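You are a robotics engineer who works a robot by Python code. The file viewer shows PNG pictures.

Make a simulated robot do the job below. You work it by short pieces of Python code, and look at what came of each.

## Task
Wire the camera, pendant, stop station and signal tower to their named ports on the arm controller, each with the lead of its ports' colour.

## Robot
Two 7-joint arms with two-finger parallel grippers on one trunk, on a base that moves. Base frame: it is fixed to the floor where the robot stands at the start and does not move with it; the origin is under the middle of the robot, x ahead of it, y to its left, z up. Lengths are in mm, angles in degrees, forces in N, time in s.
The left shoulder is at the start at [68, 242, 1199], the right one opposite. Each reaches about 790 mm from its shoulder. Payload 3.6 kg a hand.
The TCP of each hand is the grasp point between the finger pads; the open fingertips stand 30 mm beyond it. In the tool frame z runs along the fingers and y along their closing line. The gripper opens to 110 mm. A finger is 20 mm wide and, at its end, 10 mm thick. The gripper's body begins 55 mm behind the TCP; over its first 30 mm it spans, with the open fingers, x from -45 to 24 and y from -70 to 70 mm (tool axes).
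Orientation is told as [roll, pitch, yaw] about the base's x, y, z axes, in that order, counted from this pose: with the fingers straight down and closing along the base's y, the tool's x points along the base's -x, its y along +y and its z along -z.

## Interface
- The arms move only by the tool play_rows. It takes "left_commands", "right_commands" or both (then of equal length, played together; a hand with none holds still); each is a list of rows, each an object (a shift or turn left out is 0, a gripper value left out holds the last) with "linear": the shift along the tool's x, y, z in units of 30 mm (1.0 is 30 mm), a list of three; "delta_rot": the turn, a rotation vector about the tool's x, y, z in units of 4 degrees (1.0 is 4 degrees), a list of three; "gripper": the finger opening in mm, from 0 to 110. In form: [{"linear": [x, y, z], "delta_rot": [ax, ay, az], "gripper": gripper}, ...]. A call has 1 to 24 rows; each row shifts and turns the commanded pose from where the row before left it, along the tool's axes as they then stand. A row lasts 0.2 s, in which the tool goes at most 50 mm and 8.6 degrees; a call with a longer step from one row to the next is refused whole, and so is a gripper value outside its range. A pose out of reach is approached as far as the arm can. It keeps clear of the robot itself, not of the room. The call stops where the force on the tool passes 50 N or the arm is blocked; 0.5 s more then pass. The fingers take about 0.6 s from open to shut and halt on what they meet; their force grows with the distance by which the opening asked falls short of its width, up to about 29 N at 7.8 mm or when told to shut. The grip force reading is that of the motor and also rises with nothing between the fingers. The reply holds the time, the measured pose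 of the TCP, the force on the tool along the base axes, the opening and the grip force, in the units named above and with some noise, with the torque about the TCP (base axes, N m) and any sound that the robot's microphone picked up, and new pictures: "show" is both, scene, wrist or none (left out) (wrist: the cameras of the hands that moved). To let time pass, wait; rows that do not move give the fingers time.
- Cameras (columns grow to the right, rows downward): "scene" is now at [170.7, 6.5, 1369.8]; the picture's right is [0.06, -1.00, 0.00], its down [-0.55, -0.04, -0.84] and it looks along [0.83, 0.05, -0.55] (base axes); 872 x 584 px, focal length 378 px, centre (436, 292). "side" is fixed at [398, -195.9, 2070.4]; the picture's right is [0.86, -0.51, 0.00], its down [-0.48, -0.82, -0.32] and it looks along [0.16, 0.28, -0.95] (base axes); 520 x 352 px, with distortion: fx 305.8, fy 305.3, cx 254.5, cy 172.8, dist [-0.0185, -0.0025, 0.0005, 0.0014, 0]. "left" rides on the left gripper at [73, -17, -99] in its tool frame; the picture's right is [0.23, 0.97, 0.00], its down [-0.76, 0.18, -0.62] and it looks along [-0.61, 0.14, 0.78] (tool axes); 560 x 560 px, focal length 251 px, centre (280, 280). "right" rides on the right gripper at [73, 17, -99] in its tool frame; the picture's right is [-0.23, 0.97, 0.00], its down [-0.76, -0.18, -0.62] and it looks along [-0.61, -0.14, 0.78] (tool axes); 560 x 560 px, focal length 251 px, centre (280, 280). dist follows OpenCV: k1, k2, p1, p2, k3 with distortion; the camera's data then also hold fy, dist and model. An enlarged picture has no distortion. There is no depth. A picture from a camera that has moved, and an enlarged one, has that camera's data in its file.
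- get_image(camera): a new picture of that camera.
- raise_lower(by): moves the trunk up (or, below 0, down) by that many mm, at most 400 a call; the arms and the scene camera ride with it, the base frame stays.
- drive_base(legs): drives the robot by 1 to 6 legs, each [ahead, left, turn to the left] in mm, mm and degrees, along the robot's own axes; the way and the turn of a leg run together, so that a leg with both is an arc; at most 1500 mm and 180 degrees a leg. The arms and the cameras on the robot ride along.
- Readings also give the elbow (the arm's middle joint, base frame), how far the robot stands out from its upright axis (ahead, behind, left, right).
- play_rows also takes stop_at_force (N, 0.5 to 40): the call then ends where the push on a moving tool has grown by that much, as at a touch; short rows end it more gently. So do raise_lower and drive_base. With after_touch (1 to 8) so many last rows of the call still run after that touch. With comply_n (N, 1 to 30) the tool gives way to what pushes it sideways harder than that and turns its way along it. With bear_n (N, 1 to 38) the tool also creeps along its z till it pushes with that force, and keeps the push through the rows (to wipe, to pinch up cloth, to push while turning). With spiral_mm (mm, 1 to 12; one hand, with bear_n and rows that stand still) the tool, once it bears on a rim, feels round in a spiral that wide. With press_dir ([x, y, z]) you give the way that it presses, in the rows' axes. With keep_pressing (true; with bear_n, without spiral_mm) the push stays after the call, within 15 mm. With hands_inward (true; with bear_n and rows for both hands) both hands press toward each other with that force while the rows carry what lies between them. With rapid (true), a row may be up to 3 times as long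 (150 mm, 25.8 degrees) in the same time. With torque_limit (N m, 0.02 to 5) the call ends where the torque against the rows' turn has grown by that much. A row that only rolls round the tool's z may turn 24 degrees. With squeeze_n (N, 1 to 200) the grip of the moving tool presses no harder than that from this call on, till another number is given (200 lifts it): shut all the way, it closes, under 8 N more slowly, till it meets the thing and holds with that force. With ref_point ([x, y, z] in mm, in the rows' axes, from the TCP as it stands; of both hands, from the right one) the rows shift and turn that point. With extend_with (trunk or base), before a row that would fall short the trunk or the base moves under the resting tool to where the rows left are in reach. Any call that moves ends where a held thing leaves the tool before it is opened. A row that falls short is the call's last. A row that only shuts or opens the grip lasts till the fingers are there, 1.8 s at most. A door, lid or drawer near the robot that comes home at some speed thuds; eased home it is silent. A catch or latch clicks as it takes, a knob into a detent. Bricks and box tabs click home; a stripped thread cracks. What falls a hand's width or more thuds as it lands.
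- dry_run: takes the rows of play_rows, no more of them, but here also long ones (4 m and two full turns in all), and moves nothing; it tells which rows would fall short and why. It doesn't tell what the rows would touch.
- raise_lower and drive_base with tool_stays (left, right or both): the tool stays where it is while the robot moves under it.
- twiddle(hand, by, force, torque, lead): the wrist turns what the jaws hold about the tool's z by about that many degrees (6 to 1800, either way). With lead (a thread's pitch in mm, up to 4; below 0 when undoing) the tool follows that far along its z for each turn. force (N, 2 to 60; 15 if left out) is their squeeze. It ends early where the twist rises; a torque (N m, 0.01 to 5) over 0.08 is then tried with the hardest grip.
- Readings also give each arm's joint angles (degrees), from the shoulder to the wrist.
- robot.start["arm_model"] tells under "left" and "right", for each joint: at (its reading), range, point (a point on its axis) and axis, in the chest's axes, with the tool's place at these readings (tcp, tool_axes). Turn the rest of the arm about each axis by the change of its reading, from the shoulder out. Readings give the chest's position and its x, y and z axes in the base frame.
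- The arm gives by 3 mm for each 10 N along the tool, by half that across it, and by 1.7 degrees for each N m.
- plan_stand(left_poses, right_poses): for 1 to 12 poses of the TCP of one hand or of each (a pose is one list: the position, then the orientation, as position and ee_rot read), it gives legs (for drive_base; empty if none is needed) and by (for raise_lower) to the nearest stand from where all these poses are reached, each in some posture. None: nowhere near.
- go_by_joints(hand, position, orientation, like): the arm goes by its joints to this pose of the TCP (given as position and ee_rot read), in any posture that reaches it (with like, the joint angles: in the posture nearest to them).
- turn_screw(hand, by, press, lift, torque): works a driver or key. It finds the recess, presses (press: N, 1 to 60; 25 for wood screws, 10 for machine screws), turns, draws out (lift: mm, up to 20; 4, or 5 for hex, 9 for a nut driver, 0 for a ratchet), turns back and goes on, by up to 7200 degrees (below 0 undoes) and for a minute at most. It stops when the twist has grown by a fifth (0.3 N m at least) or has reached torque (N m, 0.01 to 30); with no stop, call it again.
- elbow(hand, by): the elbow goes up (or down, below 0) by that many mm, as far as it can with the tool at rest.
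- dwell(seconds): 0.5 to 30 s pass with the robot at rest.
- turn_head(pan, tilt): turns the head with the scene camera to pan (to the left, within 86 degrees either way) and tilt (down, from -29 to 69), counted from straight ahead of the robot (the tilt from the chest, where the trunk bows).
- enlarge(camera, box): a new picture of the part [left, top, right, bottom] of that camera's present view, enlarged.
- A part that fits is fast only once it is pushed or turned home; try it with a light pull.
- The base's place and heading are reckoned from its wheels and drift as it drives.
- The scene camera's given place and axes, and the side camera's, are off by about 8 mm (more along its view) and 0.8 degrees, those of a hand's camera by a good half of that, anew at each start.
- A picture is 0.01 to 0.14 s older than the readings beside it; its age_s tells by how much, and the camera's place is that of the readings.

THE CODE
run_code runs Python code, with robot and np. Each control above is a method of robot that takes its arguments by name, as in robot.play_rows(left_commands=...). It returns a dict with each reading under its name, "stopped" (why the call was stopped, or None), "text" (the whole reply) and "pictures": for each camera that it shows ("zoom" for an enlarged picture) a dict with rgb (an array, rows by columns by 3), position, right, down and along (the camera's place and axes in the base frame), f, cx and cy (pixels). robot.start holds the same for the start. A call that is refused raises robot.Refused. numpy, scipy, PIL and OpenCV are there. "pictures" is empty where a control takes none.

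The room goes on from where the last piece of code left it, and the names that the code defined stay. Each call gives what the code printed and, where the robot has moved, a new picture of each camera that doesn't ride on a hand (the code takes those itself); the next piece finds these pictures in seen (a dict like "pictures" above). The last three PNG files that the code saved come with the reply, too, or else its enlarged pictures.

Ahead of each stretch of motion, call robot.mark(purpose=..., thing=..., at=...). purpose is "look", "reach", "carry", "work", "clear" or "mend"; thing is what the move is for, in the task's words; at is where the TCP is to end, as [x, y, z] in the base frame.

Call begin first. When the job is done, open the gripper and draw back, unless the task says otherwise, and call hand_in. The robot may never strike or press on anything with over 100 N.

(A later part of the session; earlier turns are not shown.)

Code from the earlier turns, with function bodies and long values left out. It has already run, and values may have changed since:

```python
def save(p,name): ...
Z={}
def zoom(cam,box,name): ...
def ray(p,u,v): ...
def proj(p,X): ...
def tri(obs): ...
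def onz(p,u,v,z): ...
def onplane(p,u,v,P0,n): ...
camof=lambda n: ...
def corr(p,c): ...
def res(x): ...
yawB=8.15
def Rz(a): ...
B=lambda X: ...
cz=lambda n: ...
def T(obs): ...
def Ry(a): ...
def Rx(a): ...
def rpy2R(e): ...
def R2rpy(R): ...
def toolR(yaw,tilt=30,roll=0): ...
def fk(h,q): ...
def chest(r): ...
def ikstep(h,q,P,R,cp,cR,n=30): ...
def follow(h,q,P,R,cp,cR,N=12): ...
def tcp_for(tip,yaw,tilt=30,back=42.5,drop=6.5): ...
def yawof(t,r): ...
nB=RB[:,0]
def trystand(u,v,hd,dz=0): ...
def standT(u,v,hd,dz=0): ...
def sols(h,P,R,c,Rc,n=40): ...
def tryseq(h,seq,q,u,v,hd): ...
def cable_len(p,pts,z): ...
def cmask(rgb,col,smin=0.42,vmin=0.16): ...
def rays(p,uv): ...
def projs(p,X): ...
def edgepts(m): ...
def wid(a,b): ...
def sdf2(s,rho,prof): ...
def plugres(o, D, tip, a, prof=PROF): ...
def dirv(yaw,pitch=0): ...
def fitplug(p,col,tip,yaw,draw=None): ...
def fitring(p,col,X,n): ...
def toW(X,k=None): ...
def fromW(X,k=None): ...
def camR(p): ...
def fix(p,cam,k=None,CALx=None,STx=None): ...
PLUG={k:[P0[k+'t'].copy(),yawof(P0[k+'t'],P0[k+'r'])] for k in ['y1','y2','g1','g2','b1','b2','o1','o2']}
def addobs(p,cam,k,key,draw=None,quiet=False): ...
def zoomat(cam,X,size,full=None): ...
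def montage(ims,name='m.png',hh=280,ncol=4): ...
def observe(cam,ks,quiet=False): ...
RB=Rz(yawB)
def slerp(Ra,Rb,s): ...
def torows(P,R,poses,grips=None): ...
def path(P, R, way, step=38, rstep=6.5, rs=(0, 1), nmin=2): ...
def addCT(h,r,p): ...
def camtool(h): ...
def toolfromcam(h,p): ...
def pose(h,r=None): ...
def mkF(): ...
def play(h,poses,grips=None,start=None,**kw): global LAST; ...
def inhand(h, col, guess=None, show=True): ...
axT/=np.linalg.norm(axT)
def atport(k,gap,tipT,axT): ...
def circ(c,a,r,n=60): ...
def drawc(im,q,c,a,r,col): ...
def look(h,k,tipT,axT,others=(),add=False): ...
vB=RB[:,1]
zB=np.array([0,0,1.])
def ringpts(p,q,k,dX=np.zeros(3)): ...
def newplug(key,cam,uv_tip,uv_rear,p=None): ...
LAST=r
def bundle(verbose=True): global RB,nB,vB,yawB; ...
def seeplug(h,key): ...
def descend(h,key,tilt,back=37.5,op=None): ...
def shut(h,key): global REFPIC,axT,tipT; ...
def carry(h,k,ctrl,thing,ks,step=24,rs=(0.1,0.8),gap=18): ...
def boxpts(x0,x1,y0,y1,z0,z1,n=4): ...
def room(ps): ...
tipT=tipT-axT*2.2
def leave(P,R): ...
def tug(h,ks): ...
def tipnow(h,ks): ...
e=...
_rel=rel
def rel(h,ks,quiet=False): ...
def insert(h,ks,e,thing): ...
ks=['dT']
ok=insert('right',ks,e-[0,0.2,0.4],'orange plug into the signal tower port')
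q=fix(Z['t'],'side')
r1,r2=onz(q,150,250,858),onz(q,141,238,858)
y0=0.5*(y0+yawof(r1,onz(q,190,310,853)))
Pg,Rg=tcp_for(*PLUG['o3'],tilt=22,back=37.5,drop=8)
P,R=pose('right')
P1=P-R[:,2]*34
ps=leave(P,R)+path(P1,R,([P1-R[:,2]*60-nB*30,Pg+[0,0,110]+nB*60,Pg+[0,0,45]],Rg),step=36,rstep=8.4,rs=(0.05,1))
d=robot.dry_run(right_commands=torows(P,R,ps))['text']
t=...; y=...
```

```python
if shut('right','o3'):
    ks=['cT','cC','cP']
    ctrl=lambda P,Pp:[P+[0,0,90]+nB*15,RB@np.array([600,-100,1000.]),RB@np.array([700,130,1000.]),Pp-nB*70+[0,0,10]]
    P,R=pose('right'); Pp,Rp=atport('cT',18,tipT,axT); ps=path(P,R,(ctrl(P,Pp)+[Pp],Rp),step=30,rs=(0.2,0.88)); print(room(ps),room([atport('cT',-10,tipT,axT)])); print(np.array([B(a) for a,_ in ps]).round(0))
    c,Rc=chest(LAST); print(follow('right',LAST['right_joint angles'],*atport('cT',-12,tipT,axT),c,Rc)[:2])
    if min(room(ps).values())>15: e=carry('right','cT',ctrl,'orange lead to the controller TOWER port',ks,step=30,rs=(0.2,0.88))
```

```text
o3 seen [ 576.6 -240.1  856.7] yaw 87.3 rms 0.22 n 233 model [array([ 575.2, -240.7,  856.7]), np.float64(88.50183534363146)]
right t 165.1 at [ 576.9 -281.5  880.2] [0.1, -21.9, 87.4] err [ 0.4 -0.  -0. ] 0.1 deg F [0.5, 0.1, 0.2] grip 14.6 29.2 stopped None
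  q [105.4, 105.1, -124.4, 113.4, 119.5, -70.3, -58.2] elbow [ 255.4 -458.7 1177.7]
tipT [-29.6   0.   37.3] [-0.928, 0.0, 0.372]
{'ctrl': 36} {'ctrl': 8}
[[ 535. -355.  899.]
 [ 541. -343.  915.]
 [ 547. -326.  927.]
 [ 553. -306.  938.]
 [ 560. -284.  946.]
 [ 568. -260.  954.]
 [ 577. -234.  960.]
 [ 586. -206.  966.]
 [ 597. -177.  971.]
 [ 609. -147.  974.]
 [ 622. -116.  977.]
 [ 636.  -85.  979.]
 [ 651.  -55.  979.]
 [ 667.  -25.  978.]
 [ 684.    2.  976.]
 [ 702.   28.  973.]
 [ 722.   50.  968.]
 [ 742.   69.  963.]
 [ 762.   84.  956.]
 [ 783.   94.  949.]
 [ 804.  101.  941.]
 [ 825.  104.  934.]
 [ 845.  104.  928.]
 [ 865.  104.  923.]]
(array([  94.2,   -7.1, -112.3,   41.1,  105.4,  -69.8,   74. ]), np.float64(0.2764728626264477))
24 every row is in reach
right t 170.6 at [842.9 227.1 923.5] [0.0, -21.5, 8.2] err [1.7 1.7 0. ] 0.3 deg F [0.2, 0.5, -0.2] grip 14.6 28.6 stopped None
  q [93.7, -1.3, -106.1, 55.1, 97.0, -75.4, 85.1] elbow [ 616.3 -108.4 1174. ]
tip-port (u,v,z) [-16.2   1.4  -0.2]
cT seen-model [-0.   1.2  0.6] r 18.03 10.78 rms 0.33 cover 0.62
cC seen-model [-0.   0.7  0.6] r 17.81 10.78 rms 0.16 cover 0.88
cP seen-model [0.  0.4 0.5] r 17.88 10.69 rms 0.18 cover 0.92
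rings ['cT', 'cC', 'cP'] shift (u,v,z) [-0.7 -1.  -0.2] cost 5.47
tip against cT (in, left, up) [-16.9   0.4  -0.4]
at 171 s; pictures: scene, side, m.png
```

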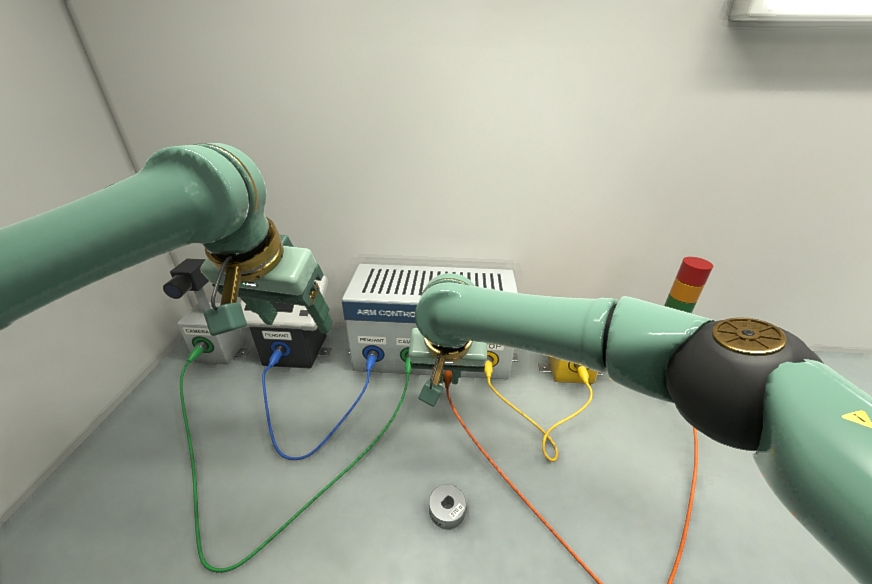

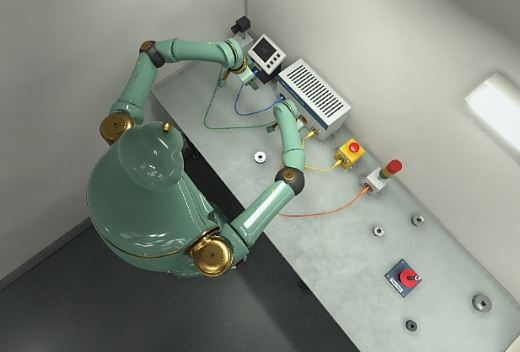

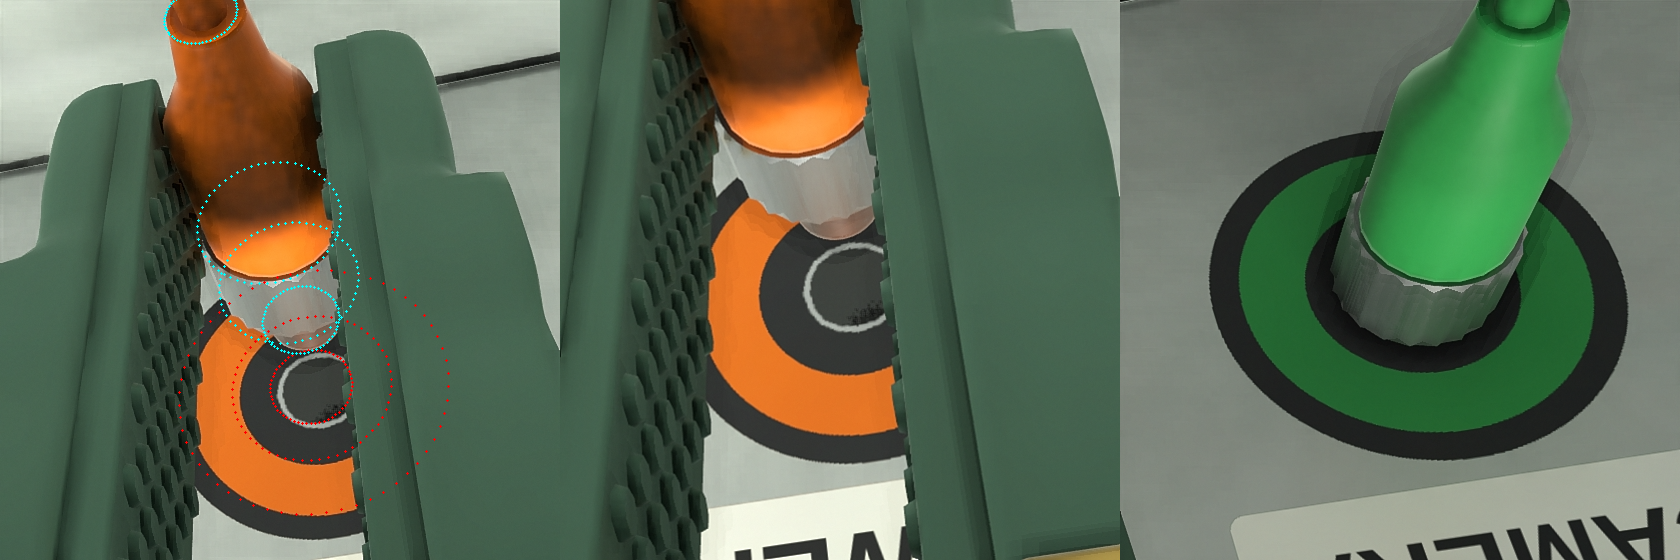

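```python
ok=insert('right',ks,e-[0,0.2,0.5],'orange plug into the controller TOWER port')
if ok: tug('right',ks)
p,q=look('right','cT',tipT,axT,['cC'])
```

```text
right t 172.6 at [863.1 228.8 923. ] [0.3, -21.8, 8.0] err [-4.3 -1.6 -1.1] 0.3 deg F [-4.1, -2.1, 0.2] grip 14.6 28.8 stopped None
  q [91.9, -4.7, -103.9, 44.8, 97.9, -74.5, 77.4] elbow [ 614.7  -96.2 1165.2]
F [-4.4 -1.5  0.2]
rings ['cC', 'cP'] shift (u,v,z) [ 0.4 -1.   1.2] cost 2.32
tip against cT (in, left, up) [ 4.6 -0.6  0.7]
right t 174.1 at [869.9 230.  923.7] [0.2, -21.3, 7.9] err [6.7 1.2 0.7] 0.5 deg F [-9.6, -3.8, 1.5] grip 14.6 28.2 stopped None
  q [91.1, -6.6, -102.9, 40.1, 98.8, -74.8, 74.4] elbow [ 611.8  -79.2 1161.7]
   ['heard: snap']
F [-10.   -2.4   1.5]
rings ['cC'] shift (u,v,z) [-1.3 -1.1  1. ] cost 0.95
tip against cT (in, left, up) [ 9.6 -0.7  0.9]
right t 175.2 at [867.8 230.1 923.3] [0.4, -22.0, 8.0] err [ 2.8  0.8 -0.4] 0.7 deg F [0.4, 0.4, 2.6] grip 14.6 29.5 stopped None
  q [91.5, -5.4, -103.2, 42.7, 97.7, -74.2, 75.9] elbow [ 612.5  -91.3 1161.5]
F [0.5 0.3 2.6]
rings ['cC', 'cP'] shift (u,v,z) [ 1.1 -1.6  0.7] cost 2.55
tip against cT (in, left, up) [10.2 -0.5  0.7]
tip-port (u,v,z) [ 9.1  1.1 -0. ]
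cT seen-model [0.  6.9 7. ] r 17.32 10.15 rms 0.50 cover 0.42
cC seen-model [ 0.   2.  -1.3] r 18.03 10.88 rms 0.18 cover 0.88
at 175 s; pictures: scene, side, m.png
```

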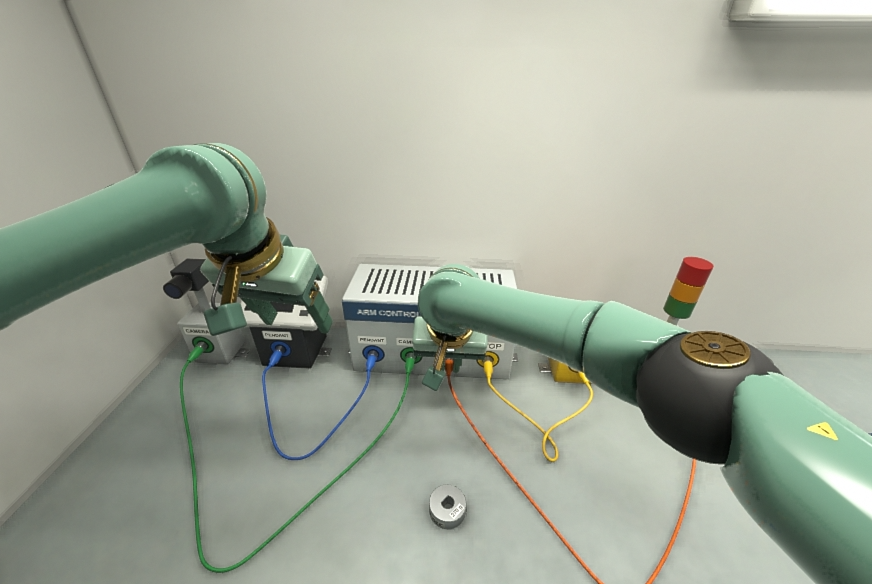

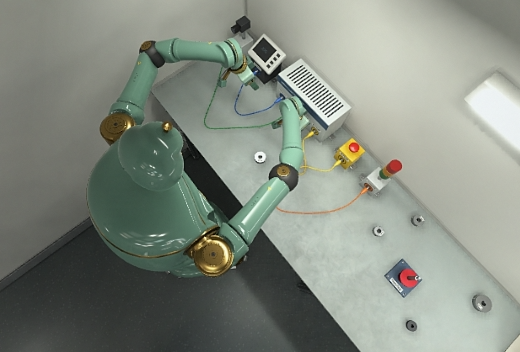

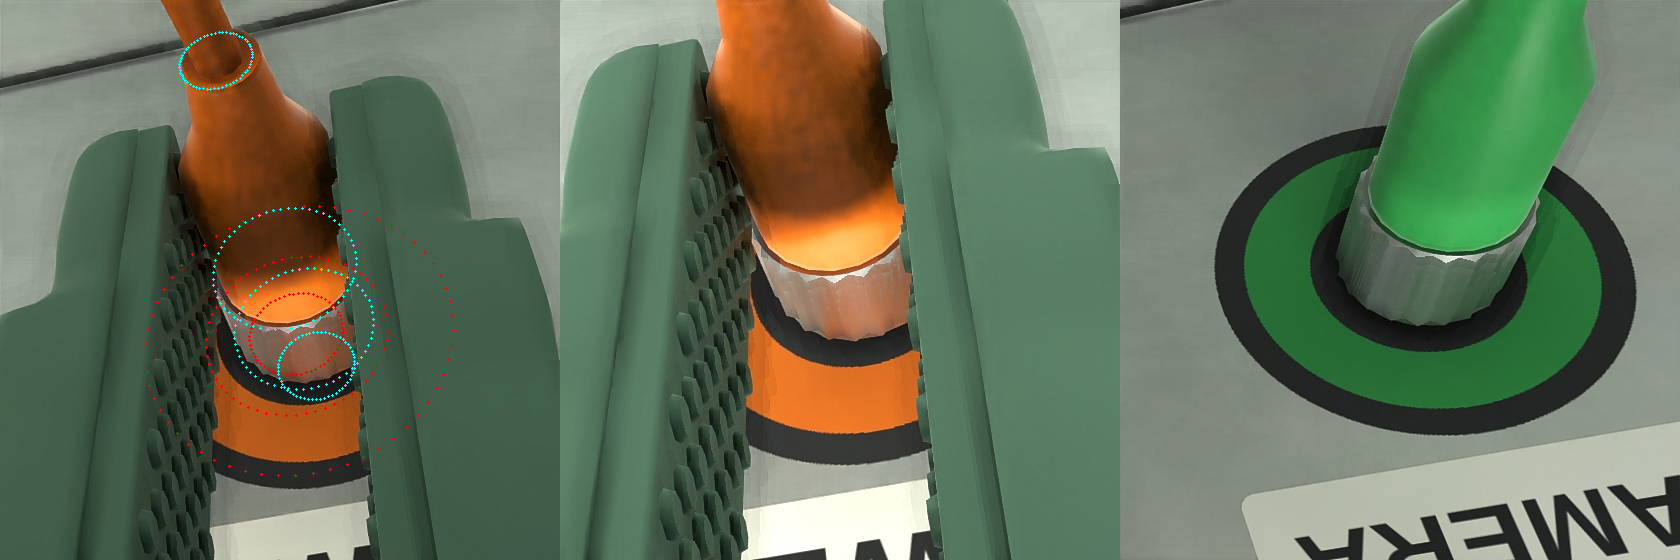

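```python
P,R=pose('right'); n_=R@axT
r=play('right',[(P-n_*1.7*s,R) for s in (0.5,1,1,1)]); F=RB.T@np.array(r['right_force']); print(F)
e=tipnow('right',ks)
if F[0]>2.5 and e[0]>9:
    P,R=pose('right'); P1=P-R[:,2]*34; Pw=RB@np.array([760,-130,1130.]); Rw=toolR(yawB,18)
    ps=leave(P,R)+path(P1,R,([P1-R[:,2]*100,Pw],Rw),step=36,rs=(0.2,1))
    d=robot.dry_run(right_commands=torows(P,R,ps))['text']; print(d,room(ps[4:]))
    robot.mark(purpose='clear',thing='orange plug in the controller TOWER port',at=[float(a) for a in Pw])
    r=play('right',ps,[32]*4+list(np.linspace(32,70,len(ps)-4)))
    zoom('scene',[340,300,520,420],'f1'); zoom('scene',[160,300,340,420],'f2'); zoom('scene',[540,300,720,420],'f3')
```

```text
right t 176.1 at [869.2 230.3 923.5] [0.3, -22.3, 8.1] err [3.2 0.5 0.2] 0.4 deg F [5.6, 1.6, 1.0] grip 14.6 29.1 stopped None
  q [91.6, -5.0, -103.4, 43.6, 97.3, -74.0, 76.5] elbow [ 612.2  -93.1 1161.6]
[5.8 0.8 1. ]
rings ['cC', 'cP'] shift (u,v,z) [-0.9 -1.7  0.3] cost 2.45
tip against cT (in, left, up) [ 9.8 -0.6  0.7]
every row is in reach {'ctrl': 28}
right t 180.4 at [ 769.1  -20.  1131.2] [0.0, -17.6, 7.9] err [-1.7  0.9  1.2] 0.5 deg F [0.1, -0.8, -0.6] grip 70.3 0.2 stopped None
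  q [121.3, 47.3, -101.0, 106.0, 122.9, -99.7, 89.6] elbow [ 525.3 -356.4 1293.1]
at 180 s; pictures: scene, side, f1.png, f2.png, f3.png
```

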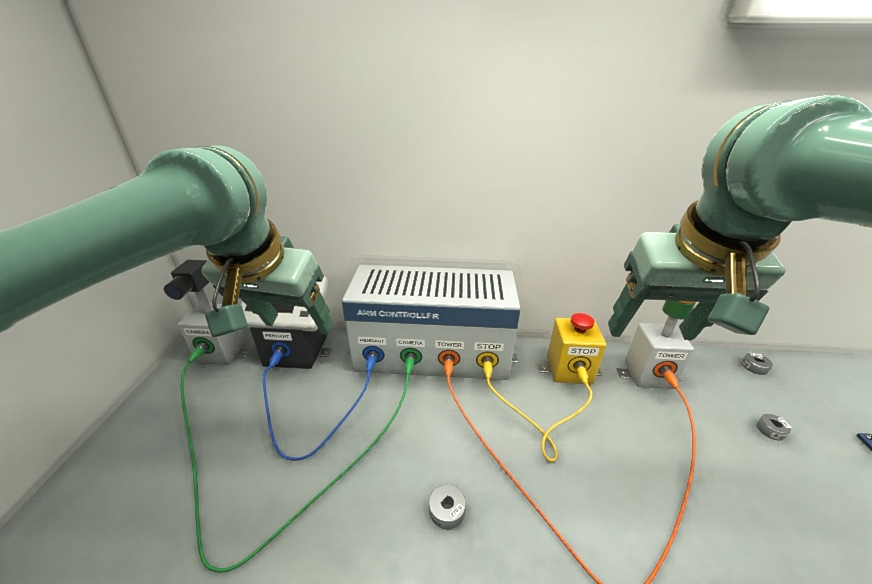

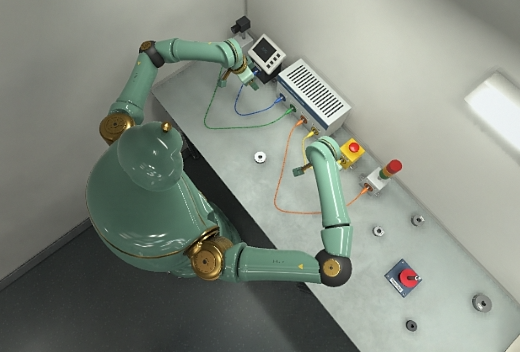

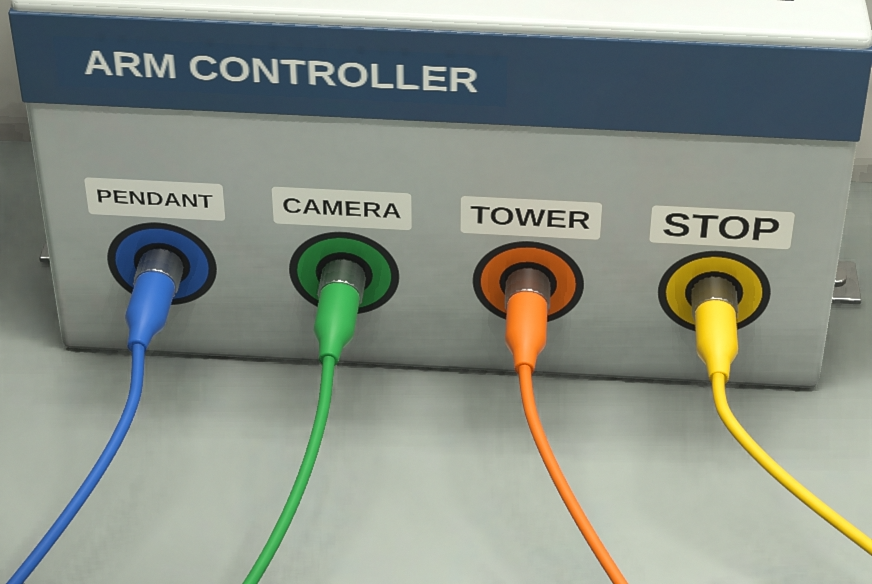

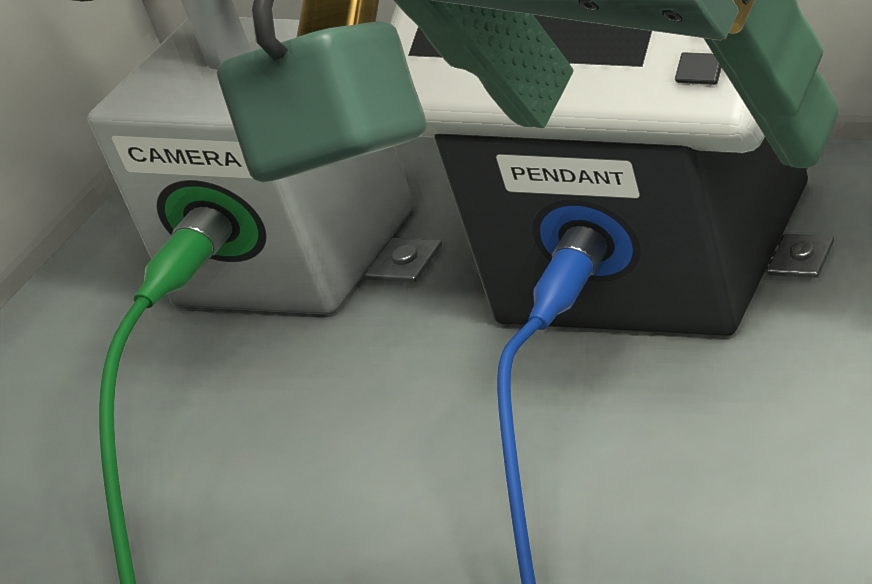

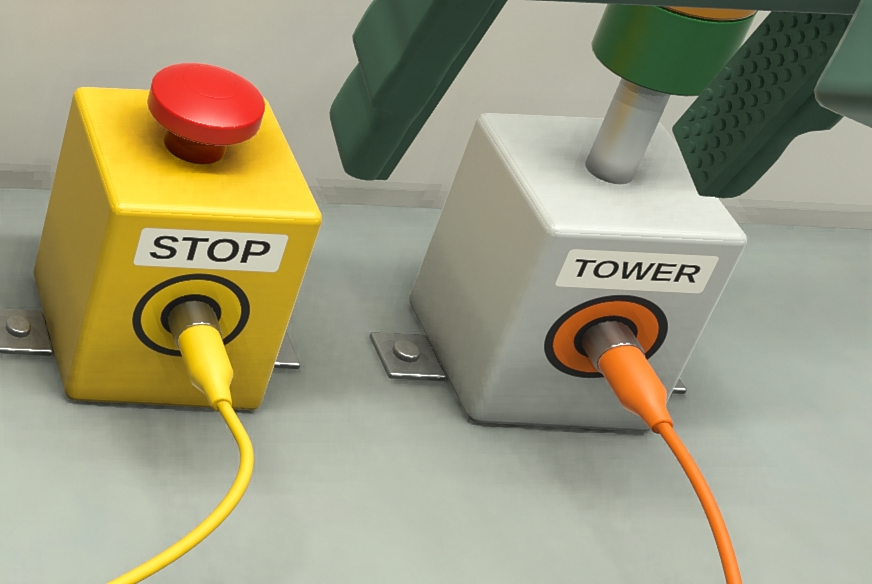

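Request:
hand_in()

```text
Handed in.
```

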